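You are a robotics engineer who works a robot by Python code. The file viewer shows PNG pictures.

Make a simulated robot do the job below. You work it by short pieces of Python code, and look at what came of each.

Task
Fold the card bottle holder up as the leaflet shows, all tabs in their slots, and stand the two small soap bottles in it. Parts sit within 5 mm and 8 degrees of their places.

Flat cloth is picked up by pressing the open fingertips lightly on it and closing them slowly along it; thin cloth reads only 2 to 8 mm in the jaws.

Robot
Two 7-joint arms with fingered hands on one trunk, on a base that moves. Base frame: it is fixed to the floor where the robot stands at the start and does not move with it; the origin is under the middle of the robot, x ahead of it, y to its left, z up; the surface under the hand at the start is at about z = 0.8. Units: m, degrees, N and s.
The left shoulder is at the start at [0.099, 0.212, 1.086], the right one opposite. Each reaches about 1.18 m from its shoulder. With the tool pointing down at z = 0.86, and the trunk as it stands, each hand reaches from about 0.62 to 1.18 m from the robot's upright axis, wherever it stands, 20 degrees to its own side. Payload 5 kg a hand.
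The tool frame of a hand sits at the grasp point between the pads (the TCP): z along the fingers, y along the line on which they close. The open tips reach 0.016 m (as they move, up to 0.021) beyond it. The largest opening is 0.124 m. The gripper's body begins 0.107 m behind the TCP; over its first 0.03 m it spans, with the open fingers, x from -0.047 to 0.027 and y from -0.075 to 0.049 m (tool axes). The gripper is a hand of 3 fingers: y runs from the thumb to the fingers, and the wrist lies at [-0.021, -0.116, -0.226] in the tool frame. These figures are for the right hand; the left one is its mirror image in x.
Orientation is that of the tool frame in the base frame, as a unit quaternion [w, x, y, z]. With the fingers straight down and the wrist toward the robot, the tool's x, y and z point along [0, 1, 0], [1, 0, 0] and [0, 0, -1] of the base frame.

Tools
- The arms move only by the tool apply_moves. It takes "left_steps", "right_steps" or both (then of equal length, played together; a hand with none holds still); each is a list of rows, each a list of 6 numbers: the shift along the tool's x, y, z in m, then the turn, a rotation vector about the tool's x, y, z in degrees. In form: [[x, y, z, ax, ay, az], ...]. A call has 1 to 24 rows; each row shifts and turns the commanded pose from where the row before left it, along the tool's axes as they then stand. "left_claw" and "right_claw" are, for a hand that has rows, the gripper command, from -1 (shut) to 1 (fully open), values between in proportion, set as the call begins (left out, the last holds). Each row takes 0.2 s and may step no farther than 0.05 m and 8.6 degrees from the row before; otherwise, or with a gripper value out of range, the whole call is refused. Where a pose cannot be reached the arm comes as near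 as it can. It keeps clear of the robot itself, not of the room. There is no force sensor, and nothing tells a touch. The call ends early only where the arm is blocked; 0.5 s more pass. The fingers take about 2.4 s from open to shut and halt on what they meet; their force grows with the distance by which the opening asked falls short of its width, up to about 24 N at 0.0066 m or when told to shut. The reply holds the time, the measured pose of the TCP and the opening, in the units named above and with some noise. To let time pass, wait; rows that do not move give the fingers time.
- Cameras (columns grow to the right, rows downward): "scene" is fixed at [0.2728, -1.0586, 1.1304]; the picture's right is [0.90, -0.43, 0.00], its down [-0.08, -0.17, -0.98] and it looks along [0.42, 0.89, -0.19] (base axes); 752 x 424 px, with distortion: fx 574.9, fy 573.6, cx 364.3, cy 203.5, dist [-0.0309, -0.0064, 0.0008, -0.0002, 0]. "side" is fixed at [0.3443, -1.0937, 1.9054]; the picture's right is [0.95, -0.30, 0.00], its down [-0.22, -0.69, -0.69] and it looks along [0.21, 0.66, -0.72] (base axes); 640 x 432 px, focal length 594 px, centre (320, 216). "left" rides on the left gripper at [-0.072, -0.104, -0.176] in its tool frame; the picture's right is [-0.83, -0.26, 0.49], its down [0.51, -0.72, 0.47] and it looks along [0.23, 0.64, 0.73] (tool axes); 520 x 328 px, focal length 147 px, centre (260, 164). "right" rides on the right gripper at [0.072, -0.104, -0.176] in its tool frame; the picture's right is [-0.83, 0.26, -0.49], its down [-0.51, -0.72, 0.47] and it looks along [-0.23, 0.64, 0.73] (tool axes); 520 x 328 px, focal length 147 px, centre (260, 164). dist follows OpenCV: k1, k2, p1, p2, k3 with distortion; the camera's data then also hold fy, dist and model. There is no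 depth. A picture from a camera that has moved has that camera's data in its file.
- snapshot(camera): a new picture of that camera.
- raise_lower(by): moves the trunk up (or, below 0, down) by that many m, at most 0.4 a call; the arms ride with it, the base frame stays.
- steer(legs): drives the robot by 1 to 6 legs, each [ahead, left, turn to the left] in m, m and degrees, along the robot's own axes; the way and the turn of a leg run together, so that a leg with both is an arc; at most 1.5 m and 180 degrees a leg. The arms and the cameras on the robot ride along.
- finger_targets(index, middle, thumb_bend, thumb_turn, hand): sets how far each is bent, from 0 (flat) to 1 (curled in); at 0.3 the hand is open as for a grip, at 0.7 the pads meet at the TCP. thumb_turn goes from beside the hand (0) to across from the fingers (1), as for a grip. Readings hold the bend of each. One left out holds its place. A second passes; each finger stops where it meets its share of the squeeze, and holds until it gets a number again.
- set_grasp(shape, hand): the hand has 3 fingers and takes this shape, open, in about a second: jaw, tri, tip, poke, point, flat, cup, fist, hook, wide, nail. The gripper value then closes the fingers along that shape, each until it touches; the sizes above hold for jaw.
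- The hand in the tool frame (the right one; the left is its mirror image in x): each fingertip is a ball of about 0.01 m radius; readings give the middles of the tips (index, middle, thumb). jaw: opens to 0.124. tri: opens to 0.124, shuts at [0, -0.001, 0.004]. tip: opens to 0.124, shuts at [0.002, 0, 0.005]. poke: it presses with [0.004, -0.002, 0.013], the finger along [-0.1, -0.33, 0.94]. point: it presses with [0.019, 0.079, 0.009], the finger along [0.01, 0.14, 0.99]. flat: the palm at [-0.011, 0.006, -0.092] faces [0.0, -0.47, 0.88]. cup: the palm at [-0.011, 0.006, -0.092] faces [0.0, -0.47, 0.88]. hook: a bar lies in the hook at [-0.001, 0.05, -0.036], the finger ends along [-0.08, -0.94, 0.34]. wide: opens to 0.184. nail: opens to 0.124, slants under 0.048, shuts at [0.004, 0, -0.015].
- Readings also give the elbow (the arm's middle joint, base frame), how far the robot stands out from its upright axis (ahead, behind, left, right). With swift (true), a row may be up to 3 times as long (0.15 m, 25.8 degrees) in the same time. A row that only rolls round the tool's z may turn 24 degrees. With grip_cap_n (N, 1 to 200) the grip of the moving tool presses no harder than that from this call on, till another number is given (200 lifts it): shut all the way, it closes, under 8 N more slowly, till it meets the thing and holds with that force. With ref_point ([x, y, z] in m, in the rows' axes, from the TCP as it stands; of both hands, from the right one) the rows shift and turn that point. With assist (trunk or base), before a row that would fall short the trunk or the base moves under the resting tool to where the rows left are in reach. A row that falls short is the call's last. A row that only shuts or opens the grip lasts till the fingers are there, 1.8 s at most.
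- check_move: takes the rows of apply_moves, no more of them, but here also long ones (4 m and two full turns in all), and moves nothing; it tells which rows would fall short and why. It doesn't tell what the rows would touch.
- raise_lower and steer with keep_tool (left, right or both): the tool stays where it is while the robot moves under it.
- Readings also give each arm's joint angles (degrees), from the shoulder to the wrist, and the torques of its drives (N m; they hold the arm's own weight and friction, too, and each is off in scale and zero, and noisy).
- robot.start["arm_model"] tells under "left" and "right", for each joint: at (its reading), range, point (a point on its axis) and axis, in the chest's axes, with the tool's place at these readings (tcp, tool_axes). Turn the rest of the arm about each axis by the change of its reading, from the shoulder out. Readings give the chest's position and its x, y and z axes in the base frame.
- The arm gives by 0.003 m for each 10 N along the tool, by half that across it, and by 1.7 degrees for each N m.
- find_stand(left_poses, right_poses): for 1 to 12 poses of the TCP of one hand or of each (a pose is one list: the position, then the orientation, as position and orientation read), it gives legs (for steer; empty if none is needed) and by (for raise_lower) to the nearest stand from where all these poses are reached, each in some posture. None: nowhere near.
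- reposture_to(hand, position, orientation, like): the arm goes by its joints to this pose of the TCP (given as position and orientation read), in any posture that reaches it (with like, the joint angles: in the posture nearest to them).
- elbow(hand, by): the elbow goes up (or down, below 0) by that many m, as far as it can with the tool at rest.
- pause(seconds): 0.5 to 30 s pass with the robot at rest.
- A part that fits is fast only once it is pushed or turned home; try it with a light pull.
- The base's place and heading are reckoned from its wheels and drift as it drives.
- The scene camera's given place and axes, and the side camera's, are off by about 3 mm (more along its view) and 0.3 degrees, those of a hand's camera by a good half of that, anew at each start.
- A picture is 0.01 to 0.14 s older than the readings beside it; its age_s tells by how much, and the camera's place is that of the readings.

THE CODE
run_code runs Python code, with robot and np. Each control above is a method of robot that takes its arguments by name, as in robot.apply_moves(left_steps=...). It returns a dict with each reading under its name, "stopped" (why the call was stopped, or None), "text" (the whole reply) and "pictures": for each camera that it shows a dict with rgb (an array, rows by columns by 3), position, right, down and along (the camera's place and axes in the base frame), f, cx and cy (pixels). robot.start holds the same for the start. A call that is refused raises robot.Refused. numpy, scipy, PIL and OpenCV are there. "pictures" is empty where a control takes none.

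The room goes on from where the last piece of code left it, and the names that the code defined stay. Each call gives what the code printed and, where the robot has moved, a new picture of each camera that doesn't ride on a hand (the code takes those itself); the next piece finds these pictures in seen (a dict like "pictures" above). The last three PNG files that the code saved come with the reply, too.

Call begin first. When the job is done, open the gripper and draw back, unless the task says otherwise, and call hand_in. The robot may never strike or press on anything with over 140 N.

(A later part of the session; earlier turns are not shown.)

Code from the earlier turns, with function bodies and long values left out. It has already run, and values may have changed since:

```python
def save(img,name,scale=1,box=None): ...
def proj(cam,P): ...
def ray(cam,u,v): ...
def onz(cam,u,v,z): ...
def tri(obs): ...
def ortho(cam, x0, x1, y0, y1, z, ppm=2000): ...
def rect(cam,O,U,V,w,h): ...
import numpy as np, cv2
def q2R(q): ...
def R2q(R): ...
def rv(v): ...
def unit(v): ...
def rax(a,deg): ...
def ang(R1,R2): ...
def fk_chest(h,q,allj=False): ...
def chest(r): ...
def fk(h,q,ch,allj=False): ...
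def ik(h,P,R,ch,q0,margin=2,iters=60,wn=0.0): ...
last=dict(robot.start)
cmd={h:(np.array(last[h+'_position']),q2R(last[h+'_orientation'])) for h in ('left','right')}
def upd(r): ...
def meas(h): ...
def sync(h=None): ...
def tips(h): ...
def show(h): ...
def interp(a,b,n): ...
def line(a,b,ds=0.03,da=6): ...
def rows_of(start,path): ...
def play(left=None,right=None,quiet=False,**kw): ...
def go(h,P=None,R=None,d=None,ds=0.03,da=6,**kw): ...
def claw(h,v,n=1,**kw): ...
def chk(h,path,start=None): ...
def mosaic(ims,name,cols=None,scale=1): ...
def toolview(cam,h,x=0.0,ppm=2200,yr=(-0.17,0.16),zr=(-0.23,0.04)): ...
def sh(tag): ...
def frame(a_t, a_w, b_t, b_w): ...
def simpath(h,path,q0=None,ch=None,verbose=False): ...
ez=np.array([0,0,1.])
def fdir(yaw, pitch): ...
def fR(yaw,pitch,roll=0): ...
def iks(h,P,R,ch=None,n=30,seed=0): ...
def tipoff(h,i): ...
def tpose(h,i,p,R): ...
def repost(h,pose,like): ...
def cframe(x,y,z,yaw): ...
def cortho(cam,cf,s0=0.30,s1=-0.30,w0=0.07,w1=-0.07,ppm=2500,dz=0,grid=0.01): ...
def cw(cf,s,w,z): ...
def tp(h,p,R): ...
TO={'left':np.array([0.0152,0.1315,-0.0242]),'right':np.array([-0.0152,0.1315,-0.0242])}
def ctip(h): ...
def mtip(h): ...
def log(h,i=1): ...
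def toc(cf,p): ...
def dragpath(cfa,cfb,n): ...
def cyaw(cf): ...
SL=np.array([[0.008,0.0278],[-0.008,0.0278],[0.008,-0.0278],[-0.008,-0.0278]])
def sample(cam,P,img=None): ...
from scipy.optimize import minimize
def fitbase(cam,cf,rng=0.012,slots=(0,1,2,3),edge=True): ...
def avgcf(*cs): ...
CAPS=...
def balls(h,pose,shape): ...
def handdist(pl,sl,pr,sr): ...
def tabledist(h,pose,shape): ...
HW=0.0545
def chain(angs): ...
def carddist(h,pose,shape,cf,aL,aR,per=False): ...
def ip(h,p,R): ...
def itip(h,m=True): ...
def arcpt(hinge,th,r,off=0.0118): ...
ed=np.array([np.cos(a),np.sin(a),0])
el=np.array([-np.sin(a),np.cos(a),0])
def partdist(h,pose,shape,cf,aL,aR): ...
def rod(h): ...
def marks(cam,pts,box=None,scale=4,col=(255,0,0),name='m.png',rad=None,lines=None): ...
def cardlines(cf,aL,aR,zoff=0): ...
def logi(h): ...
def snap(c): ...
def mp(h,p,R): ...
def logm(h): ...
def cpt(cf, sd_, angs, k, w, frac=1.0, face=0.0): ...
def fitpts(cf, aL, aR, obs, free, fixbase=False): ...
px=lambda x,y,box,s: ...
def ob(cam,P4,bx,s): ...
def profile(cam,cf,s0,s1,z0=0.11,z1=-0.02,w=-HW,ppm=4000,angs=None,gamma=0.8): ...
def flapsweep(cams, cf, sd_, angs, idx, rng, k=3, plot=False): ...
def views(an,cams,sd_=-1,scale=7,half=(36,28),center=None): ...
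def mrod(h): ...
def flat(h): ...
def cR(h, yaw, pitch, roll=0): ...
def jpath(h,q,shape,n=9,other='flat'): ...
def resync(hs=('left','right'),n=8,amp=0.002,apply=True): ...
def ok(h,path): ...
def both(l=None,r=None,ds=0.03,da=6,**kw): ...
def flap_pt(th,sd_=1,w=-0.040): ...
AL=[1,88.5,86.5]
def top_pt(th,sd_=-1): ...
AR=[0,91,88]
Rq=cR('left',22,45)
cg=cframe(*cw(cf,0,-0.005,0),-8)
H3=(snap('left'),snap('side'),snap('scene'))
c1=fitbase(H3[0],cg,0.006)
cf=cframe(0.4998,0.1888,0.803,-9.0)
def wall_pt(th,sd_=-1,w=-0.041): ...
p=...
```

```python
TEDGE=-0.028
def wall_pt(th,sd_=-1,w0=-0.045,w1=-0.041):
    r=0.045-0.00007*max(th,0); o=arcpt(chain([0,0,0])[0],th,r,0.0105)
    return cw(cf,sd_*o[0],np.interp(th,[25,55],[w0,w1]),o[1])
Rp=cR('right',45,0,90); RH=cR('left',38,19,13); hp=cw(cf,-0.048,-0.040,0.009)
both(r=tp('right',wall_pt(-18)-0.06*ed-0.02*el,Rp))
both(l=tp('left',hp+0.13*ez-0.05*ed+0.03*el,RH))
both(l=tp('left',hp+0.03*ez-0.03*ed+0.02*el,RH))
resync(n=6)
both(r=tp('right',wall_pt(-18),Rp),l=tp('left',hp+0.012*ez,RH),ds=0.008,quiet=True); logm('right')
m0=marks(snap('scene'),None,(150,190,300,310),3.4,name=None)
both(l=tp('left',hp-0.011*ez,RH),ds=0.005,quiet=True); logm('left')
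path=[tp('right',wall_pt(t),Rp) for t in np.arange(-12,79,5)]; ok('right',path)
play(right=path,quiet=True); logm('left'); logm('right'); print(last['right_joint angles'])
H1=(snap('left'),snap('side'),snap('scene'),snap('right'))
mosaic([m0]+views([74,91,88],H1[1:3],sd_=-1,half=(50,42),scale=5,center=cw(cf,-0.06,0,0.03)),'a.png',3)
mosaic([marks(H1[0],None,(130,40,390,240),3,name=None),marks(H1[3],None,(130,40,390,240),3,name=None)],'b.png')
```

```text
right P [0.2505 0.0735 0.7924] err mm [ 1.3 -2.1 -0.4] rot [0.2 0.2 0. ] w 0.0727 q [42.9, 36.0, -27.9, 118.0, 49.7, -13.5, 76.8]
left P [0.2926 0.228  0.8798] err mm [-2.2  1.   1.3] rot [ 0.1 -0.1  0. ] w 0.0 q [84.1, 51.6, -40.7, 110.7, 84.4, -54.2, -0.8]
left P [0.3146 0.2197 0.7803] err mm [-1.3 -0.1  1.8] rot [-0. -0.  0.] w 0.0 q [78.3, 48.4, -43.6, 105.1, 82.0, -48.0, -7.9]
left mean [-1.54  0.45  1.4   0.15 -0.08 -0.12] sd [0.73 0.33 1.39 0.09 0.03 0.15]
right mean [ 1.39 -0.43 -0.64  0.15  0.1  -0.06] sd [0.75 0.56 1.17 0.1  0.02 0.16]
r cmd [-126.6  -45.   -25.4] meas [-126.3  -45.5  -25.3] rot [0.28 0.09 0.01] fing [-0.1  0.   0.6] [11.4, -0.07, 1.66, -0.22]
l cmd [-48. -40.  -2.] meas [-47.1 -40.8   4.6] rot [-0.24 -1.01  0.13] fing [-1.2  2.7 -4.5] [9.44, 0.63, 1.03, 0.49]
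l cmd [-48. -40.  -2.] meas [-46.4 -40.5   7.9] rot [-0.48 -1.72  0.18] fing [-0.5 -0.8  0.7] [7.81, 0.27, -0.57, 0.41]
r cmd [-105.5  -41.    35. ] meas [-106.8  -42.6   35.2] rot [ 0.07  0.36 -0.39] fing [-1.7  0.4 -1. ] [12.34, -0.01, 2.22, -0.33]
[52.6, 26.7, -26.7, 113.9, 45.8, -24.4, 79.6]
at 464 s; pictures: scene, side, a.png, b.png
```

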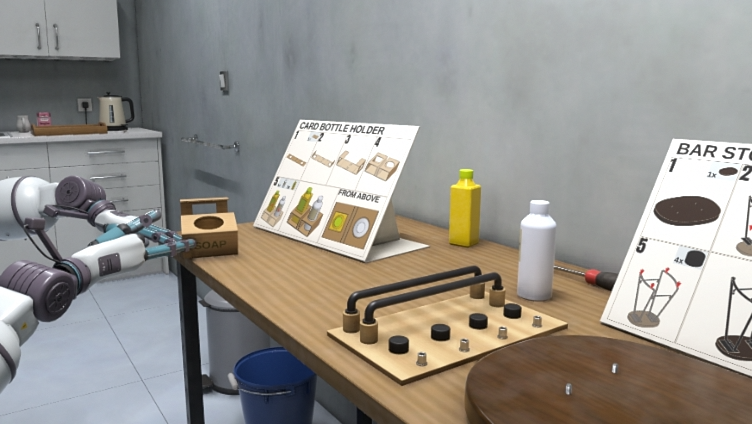

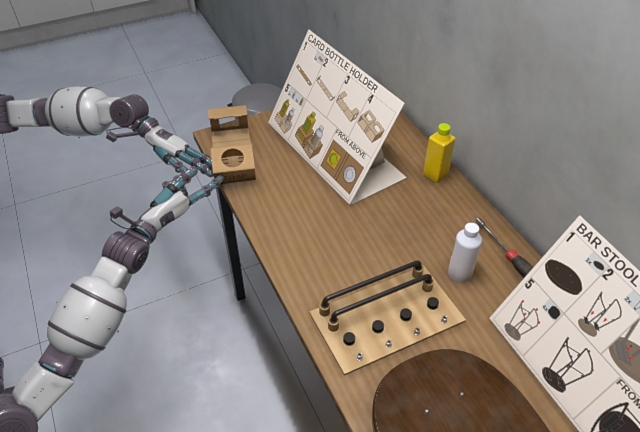

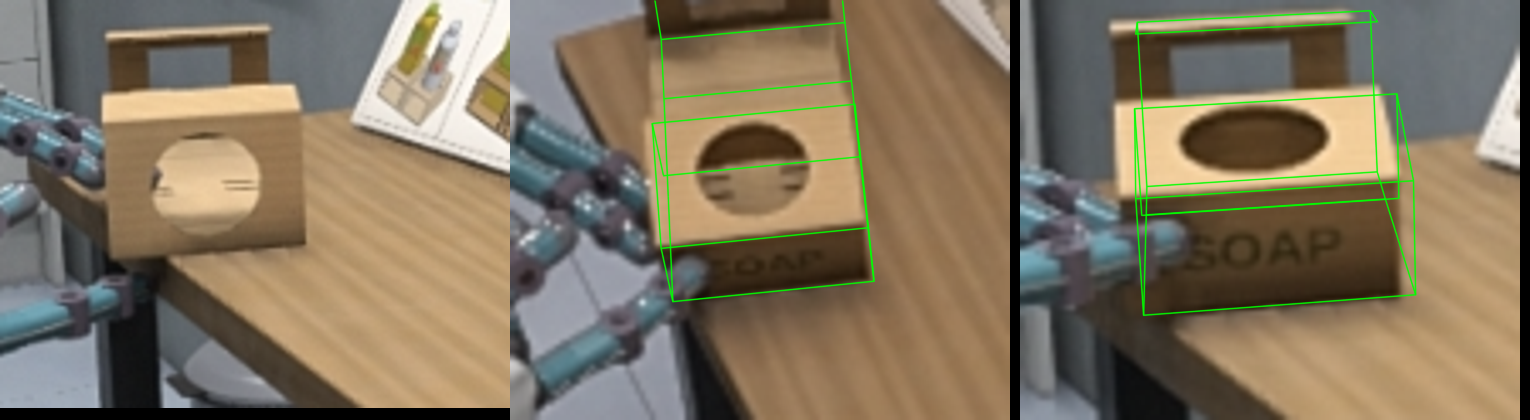

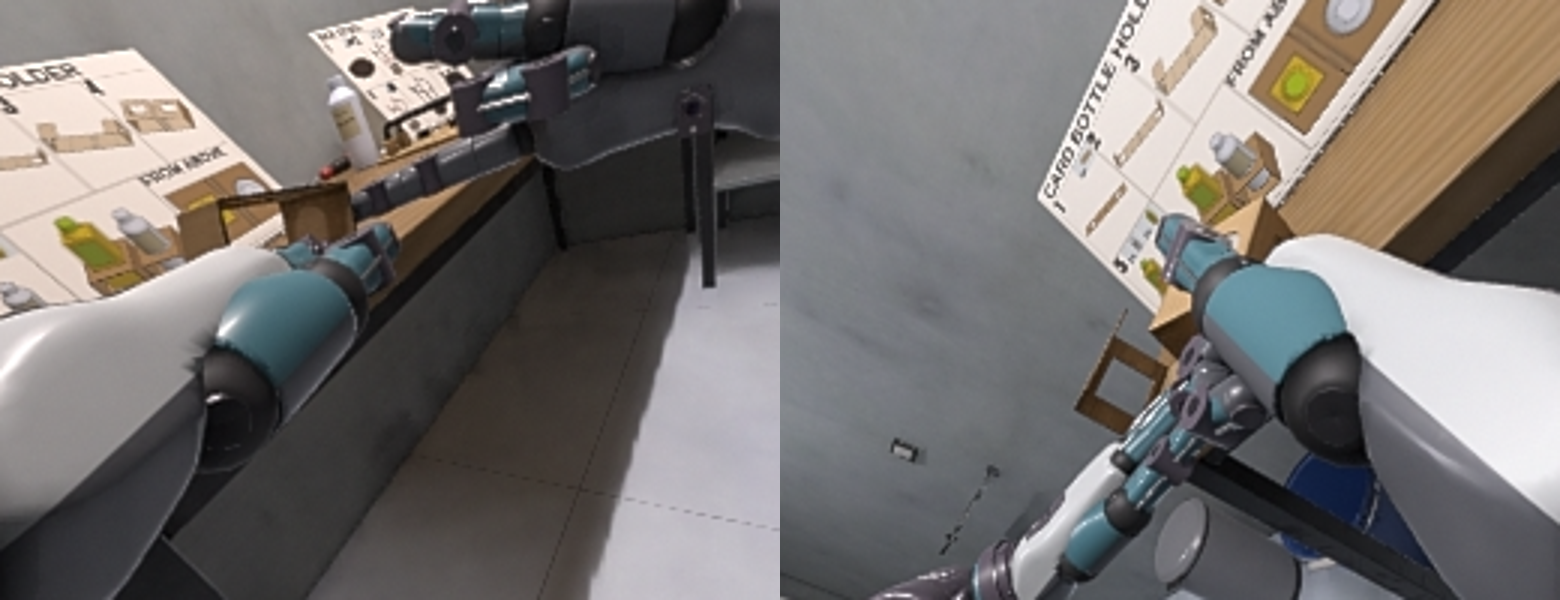

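```python
ims=[];ims2=[];J=[]
for ths in ([81,84],[87,89],[91,93],[95,97]):
    play(right=[tp('right',wall_pt(t),Rp) for t in ths],quiet=True); logm('right')
    J.append((snap('left'),snap('side'),snap('scene')))
    ims.append(profile(J[-1][0],cf,0.02,-0.11,0.08,-0.01,ppm=3000,angs={-1:[90,90,90]}))
    c=proj(J[-1][1],cw(cf,-0.045,0,0.04))[0].astype(int)
    ims2.append(marks(J[-1][1],None,(c[0]-26,c[1]-22,c[0]+26,c[1]+22),7.5,name=None))
mosaic(ims+ims2,'a.png',4)
```

```text
r cmd [-101.5  -41.    36.3] meas [-102.7  -41.8   36.5] rot [-0.03  0.23 -0.39] fing [-1.7  0.4 -1. ] [12.0, 0.04, 2.25, -0.21]
r cmd [-98.2 -41.   37.1] meas [-99.4 -41.8  37.1] rot [ 0.04  0.18 -0.34] fing [-1.7  0.4 -1. ] [12.63, 0.09, 2.0, -0.18]
r cmd [-95.5 -41.   37.5] meas [-95.2 -42.5  38.2] rot [ 0.04  0.18 -0.34] fing [-0.8  0.5 -0.5] [12.0, 0.15, 1.94, -0.17]
r cmd [-92.8 -41.   37.7] meas [-94.5 -42.   38.9] rot [-0.06  0.05 -0.57] fing [-0.5  0.4 -1.6] [12.57, 0.19, 1.83, -0.14]
at 467 s; pictures: scene, side, a.png
```

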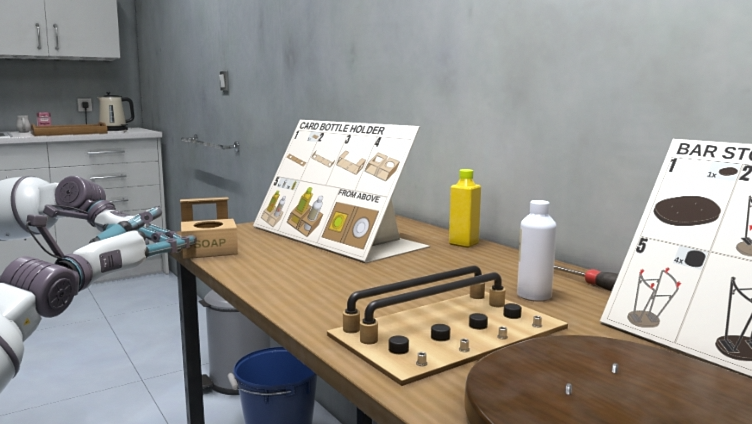

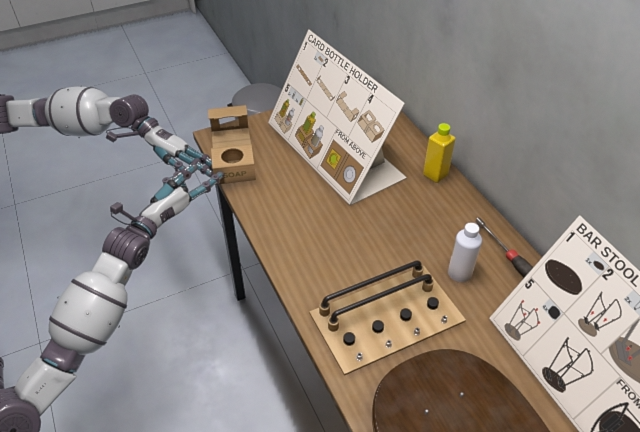

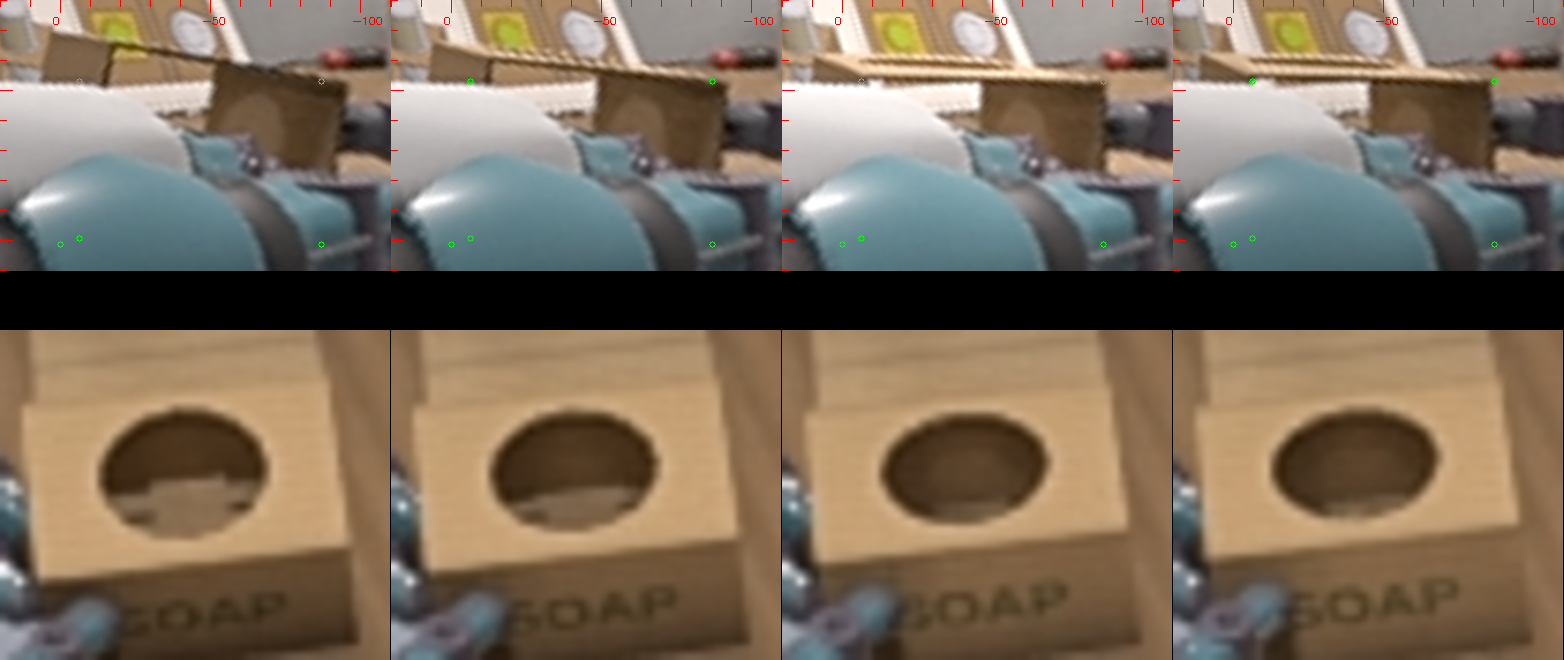

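```python
ims=[];ims2=[]
for ths in ([92,87],[82,76,70]):
    play(right=[tp('right',wall_pt(t),Rp) for t in ths],quiet=True); logm('right')
    J.append((snap('left'),snap('side'),snap('scene')))
    ims.append(profile(J[-1][0],cf,0.02,-0.11,0.08,-0.01,ppm=3000,angs={-1:[90,90,90]}))
    c=proj(J[-1][1],cw(cf,-0.045,0,0.04))[0].astype(int)
    ims2.append(marks(J[-1][1],None,(c[0]-26,c[1]-22,c[0]+26,c[1]+22),7.5,name=None))
mosaic(ims+ims2,'a.png',4)
```

```text
r cmd [-99.5 -41.   36.8] meas [-98.9 -42.   37.9] rot [ 0.05  0.06 -0.22] fing [-0.4  1.1 -0.5] [12.19, 0.17, 1.99, -0.25]
r cmd [-110.6  -41.    32.6] meas [-110.6  -40.2   33.3] rot [ 0.06 -0.05 -0.11] fing [ 0.1 -0.4 -1.2] [11.84, 0.1, 1.87, -0.09]
at 469 s; pictures: scene, side, a.png
```

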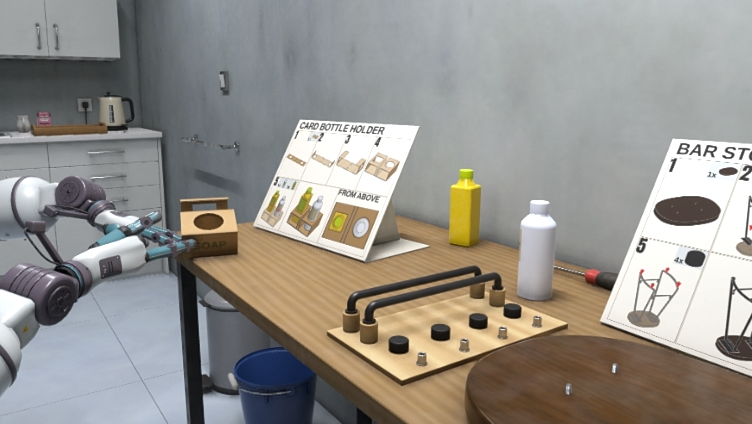

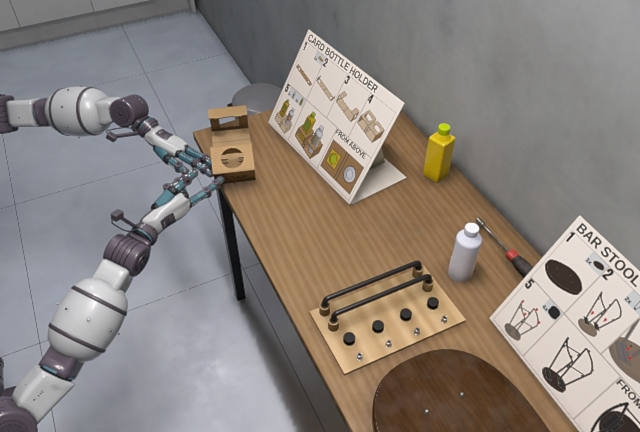

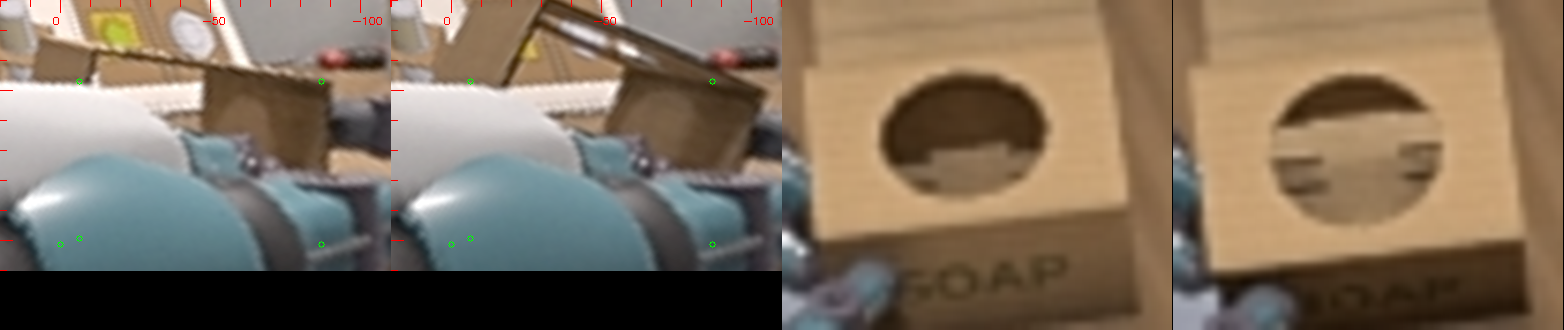

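```python
play(right=[tp('right',wall_pt(t,w0=-0.041),Rp) for t in (63,56,49,42)],quiet=True)
both(l=(cmd['left'][0]+0.016*ez,RH),r=(cmd['right'][0]-0.02*el-0.01*ed,Rp),ds=0.006,quiet=True)
both(l=(cmd['left'][0]-0.06*cf[1][:,0]+0.04*cf[1][:,1],RH),r=(cmd['right'][0]-0.04*el-0.04*ed,Rp),quiet=True)
both(l=(cmd['left'][0]+0.12*ez-0.02*cf[1][:,0],RH),quiet=True)
CAM={'left':np.array([-0.072,-0.104,-0.176]),'right':np.array([0.072,-0.104,-0.176])}
def campose(h,c,R): return (np.array(c,float)-R@CAM[h],R)
def clear(h,pose,shape,aL=None,aR=None): return carddist(h,pose,shape,cf,aL or AL,aR or AR)[0],tabledist(h,pose,shape)
AR=[50,91,88]
Rv=cR('left',-42,0)
t=campose('left',cw(cf,-0.03,-0.19,0.07),Rv); print(clear('left',t,'flat'),np.round(toc(cf,t[0]+Rv@TO['left']),3),handdist(t,'flat',cmd['right'],'mrod'))
print(np.round(simpath('left',line(cmd['left'],t))[::3],1))
for p in line(cmd['left'],t)[::2]: print(clear('left',p,'flat'),handdist(p,'flat',cmd['right'],'mrod'))
```

```text
((-6.7, 'L3', 'th2'), (59.3, 'th1')) [ 0.221 -0.042  0.104] (149.8, 'cam', 'i2')
[[ 81.3  56.4 -40.2 113.2  80.6 -49.6   3.    0. ]
 [ 78.2  55.6 -40.2 116.9  52.7 -48.2  26.4   0. ]
 [ 73.9  49.7 -38.  118.   26.1 -56.4  43.7   0. ]
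 [ 71.6  41.6 -37.7 115.5   3.4 -66.7  53.9   0. ]
 [ 71.8  33.1 -39.2 108.7 -16.5 -75.9  61.6   0. ]]
((84.0, 'R3', 'middle'), (127.7, 'middle')) (209.2, 'index', 'middle')
((57.6, 'L3', 'middle'), (118.8, 'middle')) (227.4, 'th2', 'i1')
((31.0, 'L3', 'middle'), (114.4, 'middle')) (240.3, 'th2', 'middle')
((24.7, 'L3', 'middle'), (110.5, 'middle')) (248.5, 'th2', 'middle')
((19.2, 'L3', 'index'), (103.8, 'th2')) (231.4, 'cam', 'i2')
((16.1, 'L2', 'index'), (90.8, 'th2')) (199.1, 'cam', 'i2')
((-0.2, 'L3', 'th2'), (69.0, 'th1')) (169.0, 'cam', 'i2')
at 474 s; pictures: scene, side
```

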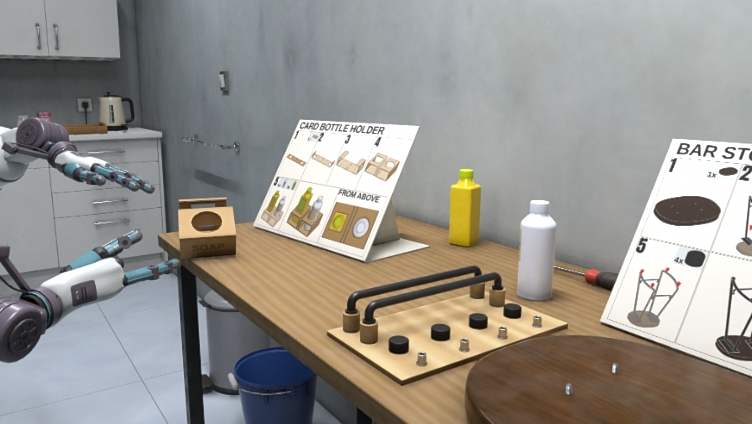

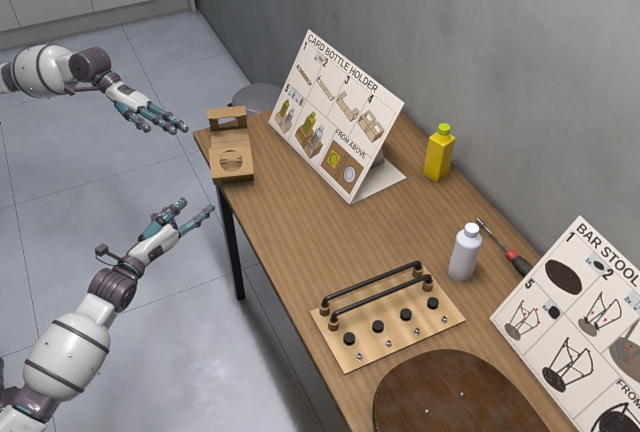

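```python
Rv=cR('left',-30,-3)
t=campose('left',cw(cf,-0.02,-0.17,0.10),Rv)
mid=(t[0]+0.03*ez-0.04*ed,Rv)
path=line(cmd['left'],mid)+line(mid,t)
print(min(clear('left',p,'flat')[0] for p in path),min(handdist(p,'flat',cmd['right'],'mrod') for p in path))
if min(clear('left',p,'flat')[0] for p in path)[0]>15:
    ok('left',path); play(left=path)
    V=snap('left'); c1=fitbase(V,cf,0.006)
    save(V,'l.png',2)
    save(profile(V,c1,0.16,-0.14,0.12,-0.015,ppm=5000,angs={-1:[50,91,88],1:AL}),'a.png')
    save(cortho(V,c1,s0=0.06,s1=-0.06,w0=0.06,w1=-0.07,ppm=7000),'b.png')
```

```text
(12.9, 'L3', 'th1') (175.6, 'cam', 'i2')
at 474 s; pictures: none, as the robot has not moved
```

```python
t=campose('left',cw(cf,-0.02,-0.175,0.11),Rv)
mid=(t[0]+0.03*ez-0.04*ed,Rv)
path=line(cmd['left'],mid)+line(mid,t)
print(min(clear('left',p,'flat')[0] for p in path))
ok('left',path); play(left=path)
V=snap('left'); c1=fitbase(V,cf,0.006)
save(V,'l.png',2)
save(profile(V,c1,0.16,-0.14,0.12,-0.015,ppm=5000,angs={-1:[50,91,88],1:AL}),'a.png')
save(cortho(V,c1,s0=0.06,s1=-0.06,w0=0.06,w1=-0.07,ppm=7000),'b.png')
```

```text
(23.3, 'L3', 'th1')
left P [0.4821 0.3351 0.8528] err mm [ 1.3  1.3 -1.5] rot [-0.1  0.1  0.1] w 0.0 q [76.1, 30.1, -37.6, 102.0, -15.1, -65.0, 57.4]
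base [0.4962 0.1963 0.803 ] -8.63 shift w,s,yaw [-4.7   6.83  0.37] score -144.0
at 477 s; pictures: scene, side, l.png, a.png, b.png
```

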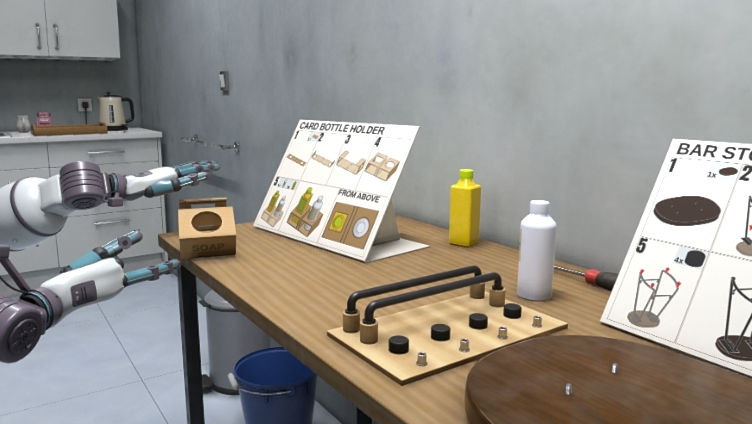

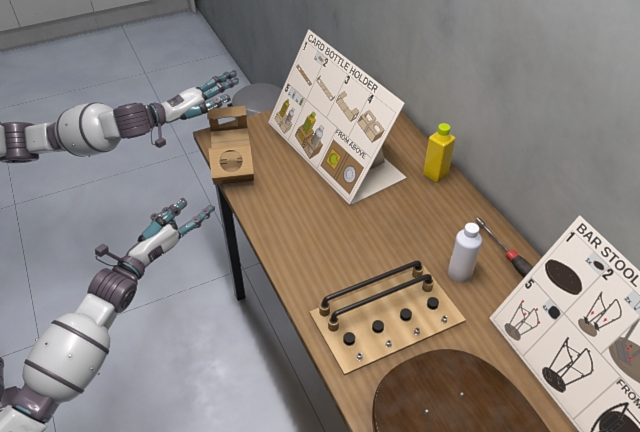

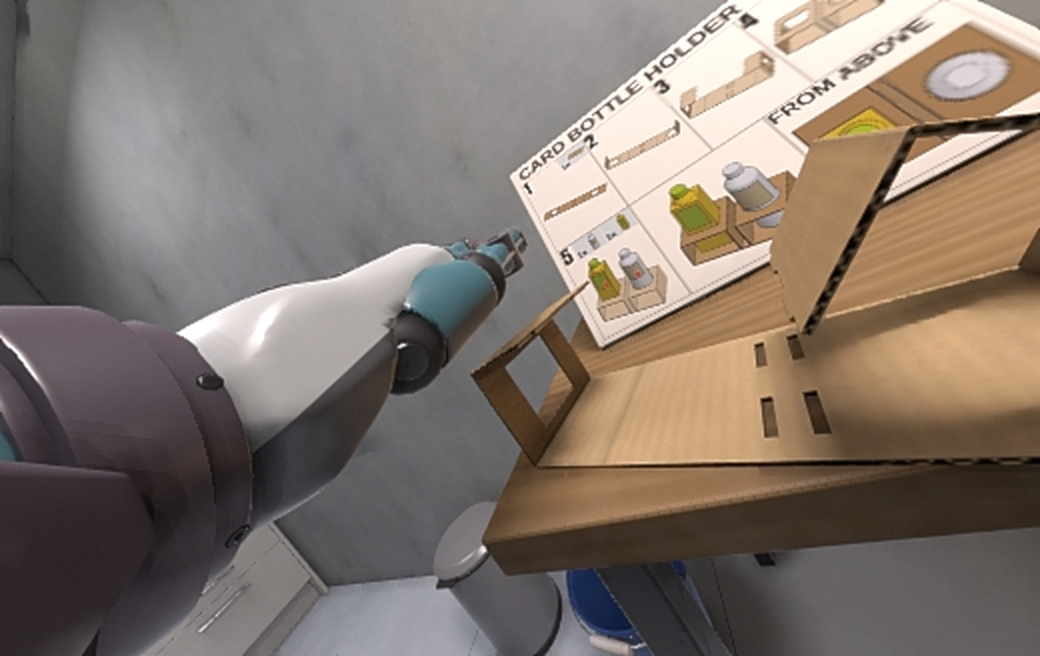

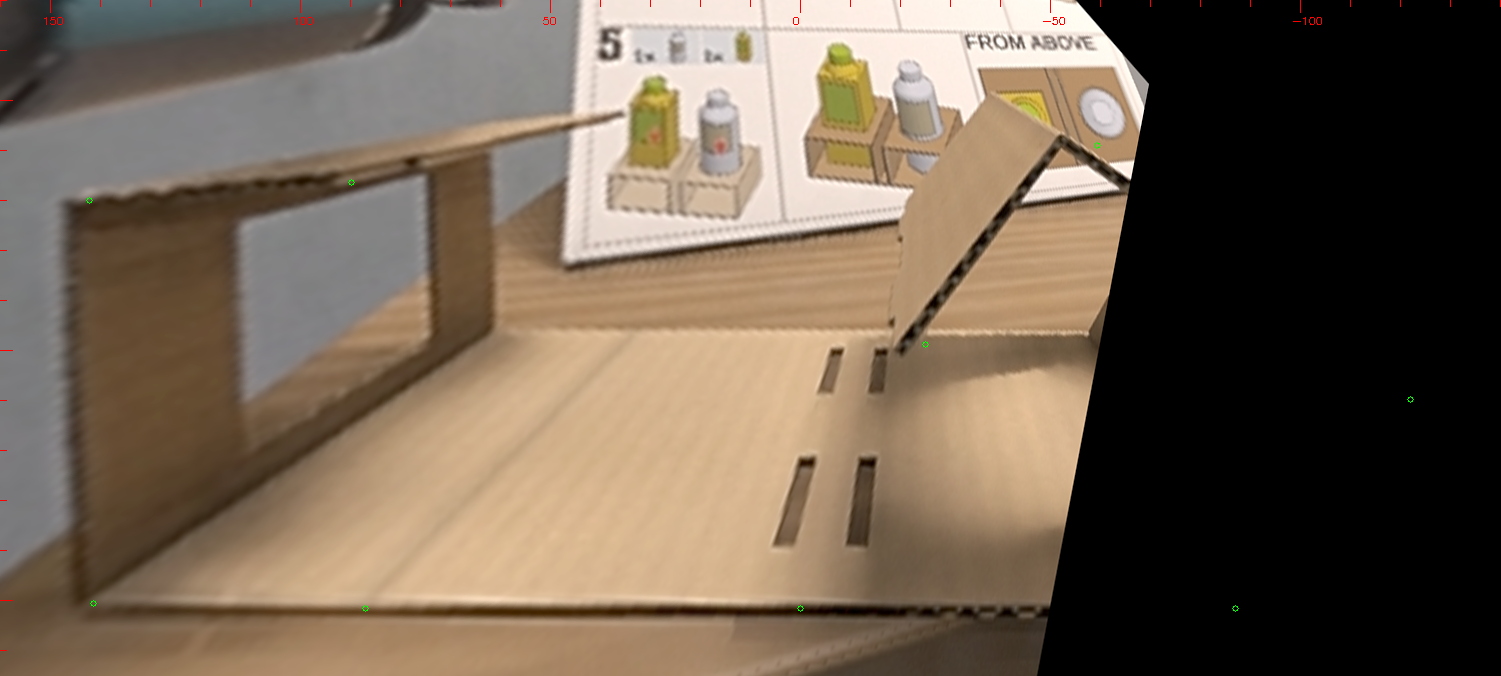

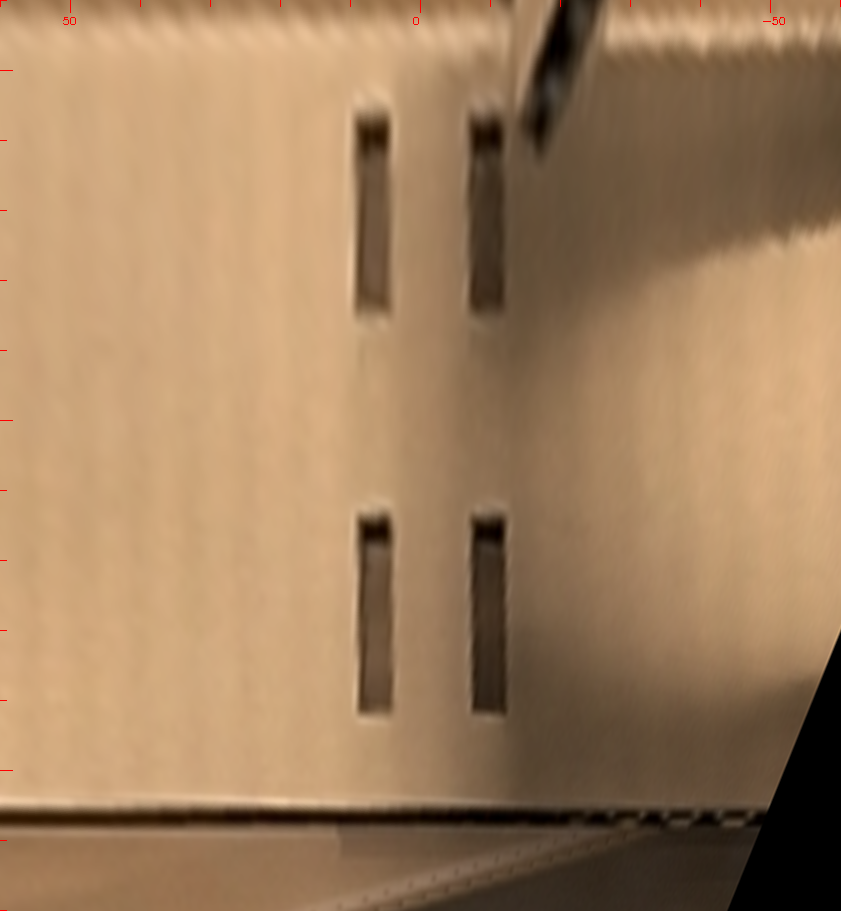

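```python
def fitslots(cam,cf,slots=(0,1,2,3),edge=True,hw=0.00225,quiet=False):
    g=cam['rgb'].astype(np.float32).mean(2); ww=np.linspace(-0.011,0.009,9); e=0.0007
    dark=np.array([[SL[k,1]+w,SL[k,0]+d*(hw-e),0] for k in slots for w in ww for d in (-1,1)])
    brt=np.array([[SL[k,1]+w,SL[k,0]+d*(hw+e),0] for k in slots for w in ww for d in (-1,1)])
    end_d=np.array([[SL[k,1]+d*(0.014-0.001),SL[k,0],0] for k in slots for d in (-1,1)]); end_b=np.array([[SL[k,1]+d*(0.014+0.001),SL[k,0],0] for k in slots for d in (-1,1)])
    ss=np.linspace(-0.04,0.06,25); e_b=np.array([[-HW+0.001,s,0] for s in ss]); e_d=np.array([[-HW-0.001,s,0] for s in ss])
    mk=lambda x: cframe(*(cf[0]+cf[1]@np.array([x[0],x[1],0])/1000),cyaw(cf)+x[2])
    def cost(x):
        c=mk(x); f=lambda A: sample(cam,c[0]+A@c[1].T,g).mean()
        return f(dark)-f(brt)+0.5*(f(end_d)-f(end_b))+(0.4*(f(e_d)-f(e_b)) if edge else 0)
    best=min(((cost([a,b,c]),[a,b,c]) for a in np.arange(-3,3.1,1) for b in np.arange(-3,3.1,1) for c in (-1,0,1)),key=lambda t:t[0])
    x0=np.array(best[1],float); x=minimize(cost,x0,method='Nelder-Mead',options=dict(initial_simplex=np.vstack([x0,x0+0.5*np.eye(3)]),xatol=0.02,fatol=0.005)).x
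    c=mk(x)
    if not quiet: print('slots',np.round(c[0],4),round(cyaw(c),2),np.round(x,2),round(cost(x),1))
    return c
cf=fitslots(V,c1); AR=[54,91,89]
def los(h,pose,shape,pts,others=()):
    c=pose[0]+pose[1]@CAM[h]; best=1
    for hh,pp,sh_ in [(h,pose,shape)]+list(others):
        A,r,n=balls(hh,pp,sh_); m=np.array([k not in('cam','wrist','j6') or hh!=h for k in n]); A=A[m];r=r[m]
        for p in pts:
            d=p-c; t=np.clip((A-c)@d/(d@d),0,1); best=min(best,(np.linalg.norm(A-c-t[:,None]*d,axis=1)-r).min())
    return round(best*1000,1)
CAPS['mpoint']=[c for c in CAPS['mrod'] if not c[0].startswith('th')]+[c for c in CAPS['rod'] if c[0].startswith('th')]
pts=[cw(cf,-0.008,-0.04,0),cw(cf,-0.008,-0.015,0),cw(cf,-0.008,-HW,0.0),cw(cf,-0.008,-HW,0.02)]
Rp=cR('right',45,0,90); pp=tp('right',wall_pt(92),Rp)
res=[]
for shape in ('flat','mrod','mpoint'):
  for s_ in (0.045,0.065):
    for yaw in (-10,10,30):
      for pit in (25,40,55):
        for rol in (-30,0,30):
            R=cR('left',yaw,pit,rol); p=tp('left',cw(cf,s_,-0.04,0.009),R)
            CAPS['tmp2']=[c for c in CAPS[shape] if c[0]!='middle']
            cd=carddist('left',p,'tmp2',cf,AL,[90,90,90])[0][0]; td=tabledist('left',p,'tmp2')[0]
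            if min(cd,td)>5: res.append((los('left',p,shape,pts,[('right',pp,'mrod')]),shape,s_,yaw,pit,rol,cd,td,handdist(p,shape,pp,'mrod')[0]))
for r_ in sorted(res,reverse=True)[:14]: print(r_)
print([r_ for r_ in sorted(res,reverse=True) if r_[1]=='flat'][:5])
```

```text
slots [0.4954 0.195  0.803 ] -8.26 [-0.59 -1.42  0.38] -120.2
(34.4, 'mpoint', 0.065, 10, 25, 0, 73.4, 42.3, 142.6)
(33.7, 'mpoint', 0.065, 10, 40, 0, 60.5, 48.9, 142.6)
(33.3, 'mpoint', 0.065, 10, 55, 0, 42.8, 58.4, 142.5)
(33.3, 'mpoint', 0.065, -10, 40, 0, 62.3, 46.8, 111.7)
(33.1, 'mpoint', 0.065, 30, 55, 30, 35.1, 63.7, 142.6)
(33.0, 'mpoint', 0.065, -10, 25, 0, 59.8, 42.1, 107.9)
(32.1, 'mpoint', 0.065, -10, 55, 0, 51.5, 55.0, 109.1)
(31.6, 'mpoint', 0.065, -10, 55, -30, 50.3, 55.8, 129.0)
(30.4, 'mpoint', 0.065, 30, 40, 30, 49.3, 52.1, 142.6)
(29.9, 'mpoint', 0.065, -10, 40, -30, 68.0, 48.5, 119.8)
(28.4, 'mpoint', 0.065, -10, 25, -30, 71.9, 43.1, 118.1)
(27.8, 'mpoint', 0.065, 10, 25, -30, 71.3, 32.1, 142.6)
(26.8, 'mpoint', 0.065, 30, 25, 0, 63.6, 28.8, 142.6)
(26.5, 'mpoint', 0.065, 30, 25, 30, 65.1, 42.6, 142.6)
[(4.6, 'flat', 0.065, 30, 55, 0, 9.6, 9.9, 121.2), (2.3, 'flat', 0.065, 10, 25, 30, 15.0, 18.0, 103.8), (1.3, 'flat', 0.065, 30, 40, 0, 8.0, 6.9, 122.9), (0.5, 'flat', 0.065, 10, 40, 30, 16.2, 19.2, 97.8), (-0.4, 'flat', 0.065, 10, 55, 0, 6.9, 9.9, 100.6)]
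at 477 s; pictures: none, as the robot has not moved
```

```python
CAPS['mjaw']=[c for c in CAPS['mrod'] if not c[0].startswith('th')]+[('th1',(0,-0.036,-0.118),(0,-0.05,-0.065),0.018),('th2',(0,-0.05,-0.065),(0,-0.072,0.002),0.012)]
def mjaw(h):
    upd(robot.set_grasp(shape='jaw',hand=h)); upd(robot.pause(seconds=1.5)); upd(robot.finger_targets(index=1.0,middle=0.0,hand=h)); upd(robot.pause(seconds=2)); print(last[h+'_fingertips'],last[h+'_bend'])
RH=cR('left',15,38,0); hp=cw(cf,0.05,-0.040,0.009); hold=tp('left',hp,RH)
print(partdist('left',hold,'mjaw',cf,AL,[90,90,90]),los('left',hold,'mjaw',pts,[('right',pp,'mrod')]),handdist(hold,'mjaw',pp,'mrod'))
both(l=(cmd['left'][0]+0.03*ez-0.12*ed,Rv),quiet=True)
both(l=tp('left',cw(cf,0.07,-0.15,0.10),RH))
mjaw('left')
both(l=tp('left',hp+0.02*ez-0.03*ed,RH),r=tp('right',wall_pt(40,w0=-0.041)-0.02*el-0.01*ed,Rp),quiet=True)
resync(n=6)
V=snap('left'); c1=fitslots(V,fitbase(V,cf,0.004)); save(V,'l.png',2)
save(cortho(V,c1,s0=0.06,s1=-0.12,w0=0.06,w1=-0.07,ppm=5000),'b.png')
```

```text
[('middle', (-1.5, 1.5)), ('i1', (76.5, 49.4)), ('i2', (76.5, 49.4)), ('palmA', (61.1, 78.5))] 25.0 (127.9, 'middle', 'middle')
left P [0.2342 0.3225 0.8748] err mm [ 3.3 -0.9 -0. ] rot [-0.2  0.   0.1] w 0.0 q [80.6, 54.1, -31.8, 120.9, 63.9, -80.9, 17.9]
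[[-0.0068, -0.0151, -0.0147], [0.0146, 0.1298, -0.0219], [-0.0003, -0.0732, 0.0025]] [0.8, 0.0, 0.33, 0.97]
left mean [ 1.31 -1.17  1.   -0.03  0.03  0.03] sd [0.79 0.58 0.55 0.09 0.06 0.16]
right mean [ 0.52 -0.09  0.93  0.09 -0.12  0.07] sd [0.45 0.45 0.33 0.09 0.06 0.15]
base [0.4936 0.1892 0.803 ] -8.69 shift w,s,yaw [-0.97 -5.93 -0.44] score -88.8
slots [0.4936 0.1894 0.803 ] -8.63 [-0.05  0.18  0.06] -44.7
at 493 s; pictures: scene, side, l.png, b.png
```

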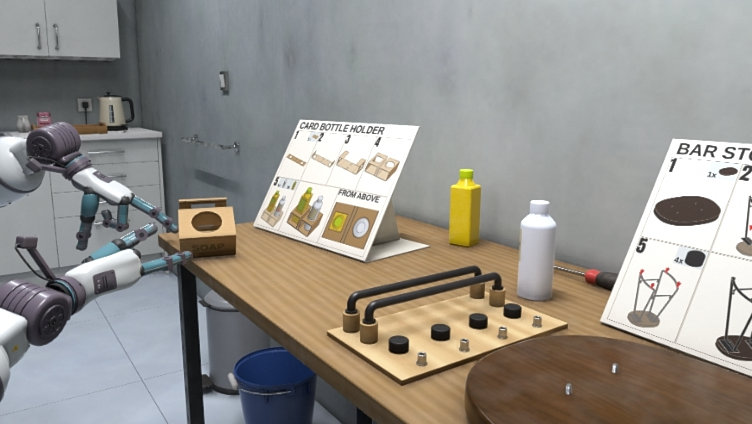

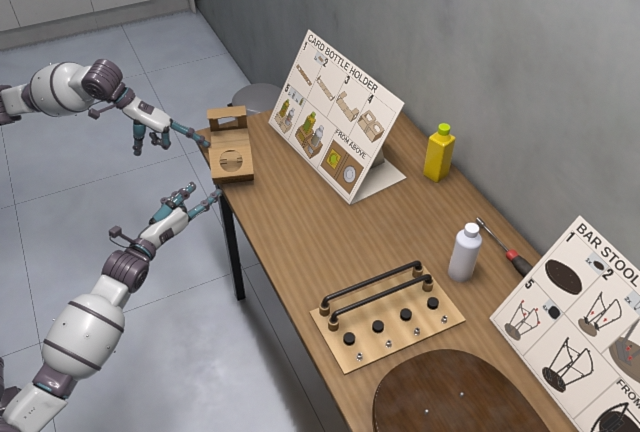

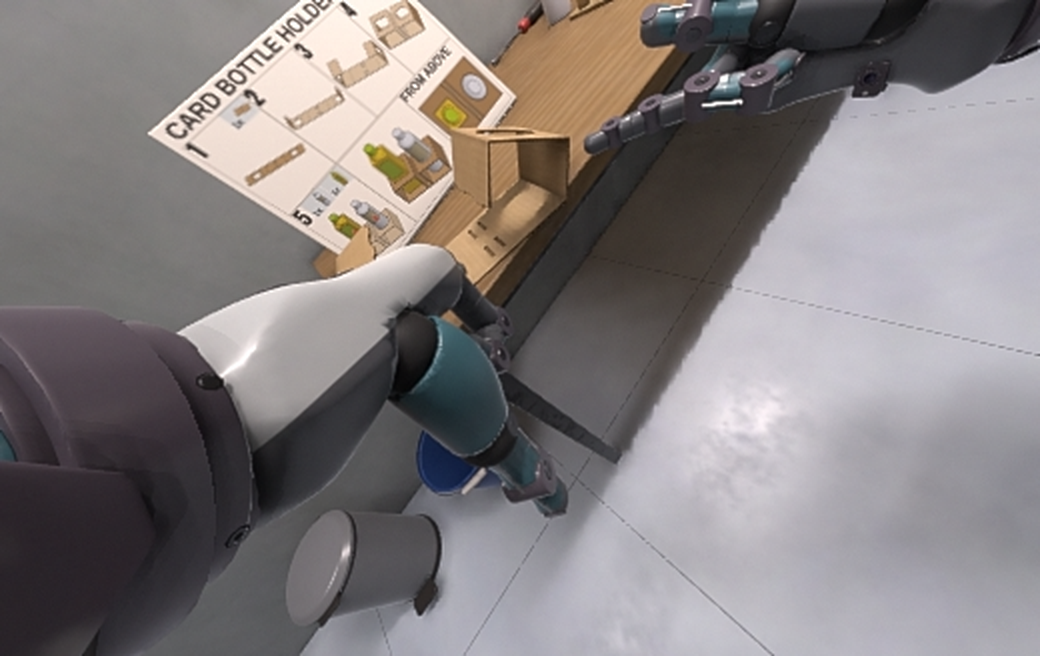

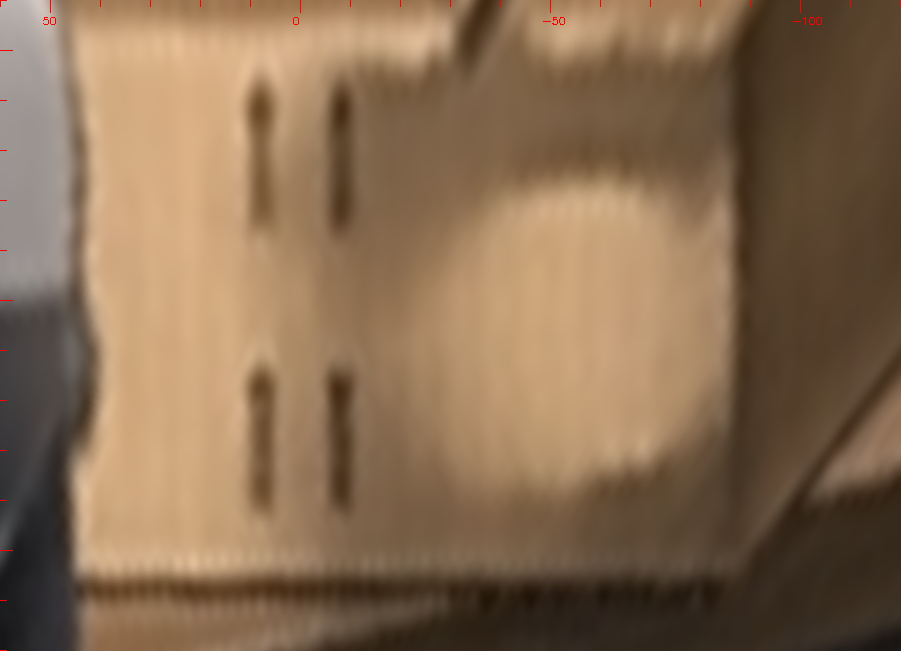

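```python
cf=cframe(0.4945,0.1915,0.803,-8.5); hp=cw(cf,0.052,-0.040,0.009)
both(l=tp('left',hp+0.012*ez,RH),r=tp('right',wall_pt(44,w0=-0.041),Rp),ds=0.01,quiet=True)
both(l=tp('left',hp-0.010*ez,RH),ds=0.005,quiet=True); logm('left')
def footview(cam,sd_=-1,scale=9,half=(21,19),c=None):
    c=proj(cam,cw(c or cf,sd_*0.008,-0.03,0.012))[0].astype(int)
    return marks(cam,None,(c[0]-half[0],c[1]-half[1],c[0]+half[0],c[1]+half[1]),scale,name=None)
ims=[];ims2=[];J=[]
for ths in ([50,56,62,68,74,80,84],[87],[90],[93]):
    play(right=[tp('right',wall_pt(t,w0=-0.041),Rp) for t in ths],quiet=True); logm('right')
    J.append((snap('left'),snap('side')))
    c1=fitslots(J[-1][0],fitbase(J[-1][0],cf,0.004,slots=(0,2)),slots=(0,2))
    ims.append(profile(J[-1][0],c1,0.02,-0.105,0.08,-0.01,ppm=3000,angs={-1:[90,90,90]})); ims2.append(footview(J[-1][0]))
mosaic(ims+ims2,'a.png',4)
```

```text
l cmd [ 52. -40.  -1.] meas [ 52.  -39.1   5.3] rot [-0.23 -1.53  0.32] fing [-0.2  1.5 -2.1] [7.16, 0.15, 0.45, 0.57]
r cmd [-101.5  -41.    36.3] meas [-102.5  -42.3   37.1] rot [ 0.04  0.18 -0.16] fing [-0.8 -0.8  0.3] [12.03, 0.15, 1.77, -0.22]
base [0.4941 0.1924 0.803 ] -9.24 shift w,s,yaw [-0.54  0.8  -0.74] score -88.6
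slots [0.4942 0.1923 0.803 ] -9.32 [ 0.14 -0.03 -0.08] -44.3
r cmd [-99.5 -41.   36.8] meas [-101.1  -41.9   36.2] rot [ 0.09  0.24 -0.33] fing [-0.8 -0.8  0.3] [11.73, 0.14, 1.9, -0.17]
base [0.4963 0.1924 0.803 ] -9.78 shift w,s,yaw [ 1.65  1.13 -1.28] score -100.8
slots [0.4959 0.1926 0.803 ] -9.33 [-0.39  0.12  0.45] -50.8
r cmd [-97.5 -41.   37.2] meas [-98.5 -42.   36.4] rot [ 0.09  0.24 -0.33] fing [-0.8 -0.8  0.3] [12.13, 0.09, 1.87, -0.2]
base [0.4954 0.1926 0.803 ] -9.11 shift w,s,yaw [ 0.72  1.23 -0.61] score -87.9
slots [0.4954 0.1926 0.803 ] -9.09 [-0.04  0.    0.02] -42.9
r cmd [-95.5 -41.   37.5] meas [-96.  -41.2  36.6] rot [ 0.09  0.24 -0.33] fing [-0.4  0.8 -0.7] [12.57, 0.1, 1.91, -0.09]
base [0.4947 0.194  0.803 ] -9.21 shift w,s,yaw [-0.21  2.55 -0.71] score -73.3
slots [0.4947 0.1938 0.803 ] -9.22 [ 0.1  -0.22 -0.01] -37.4
at 500 s; pictures: scene, side, a.png
```

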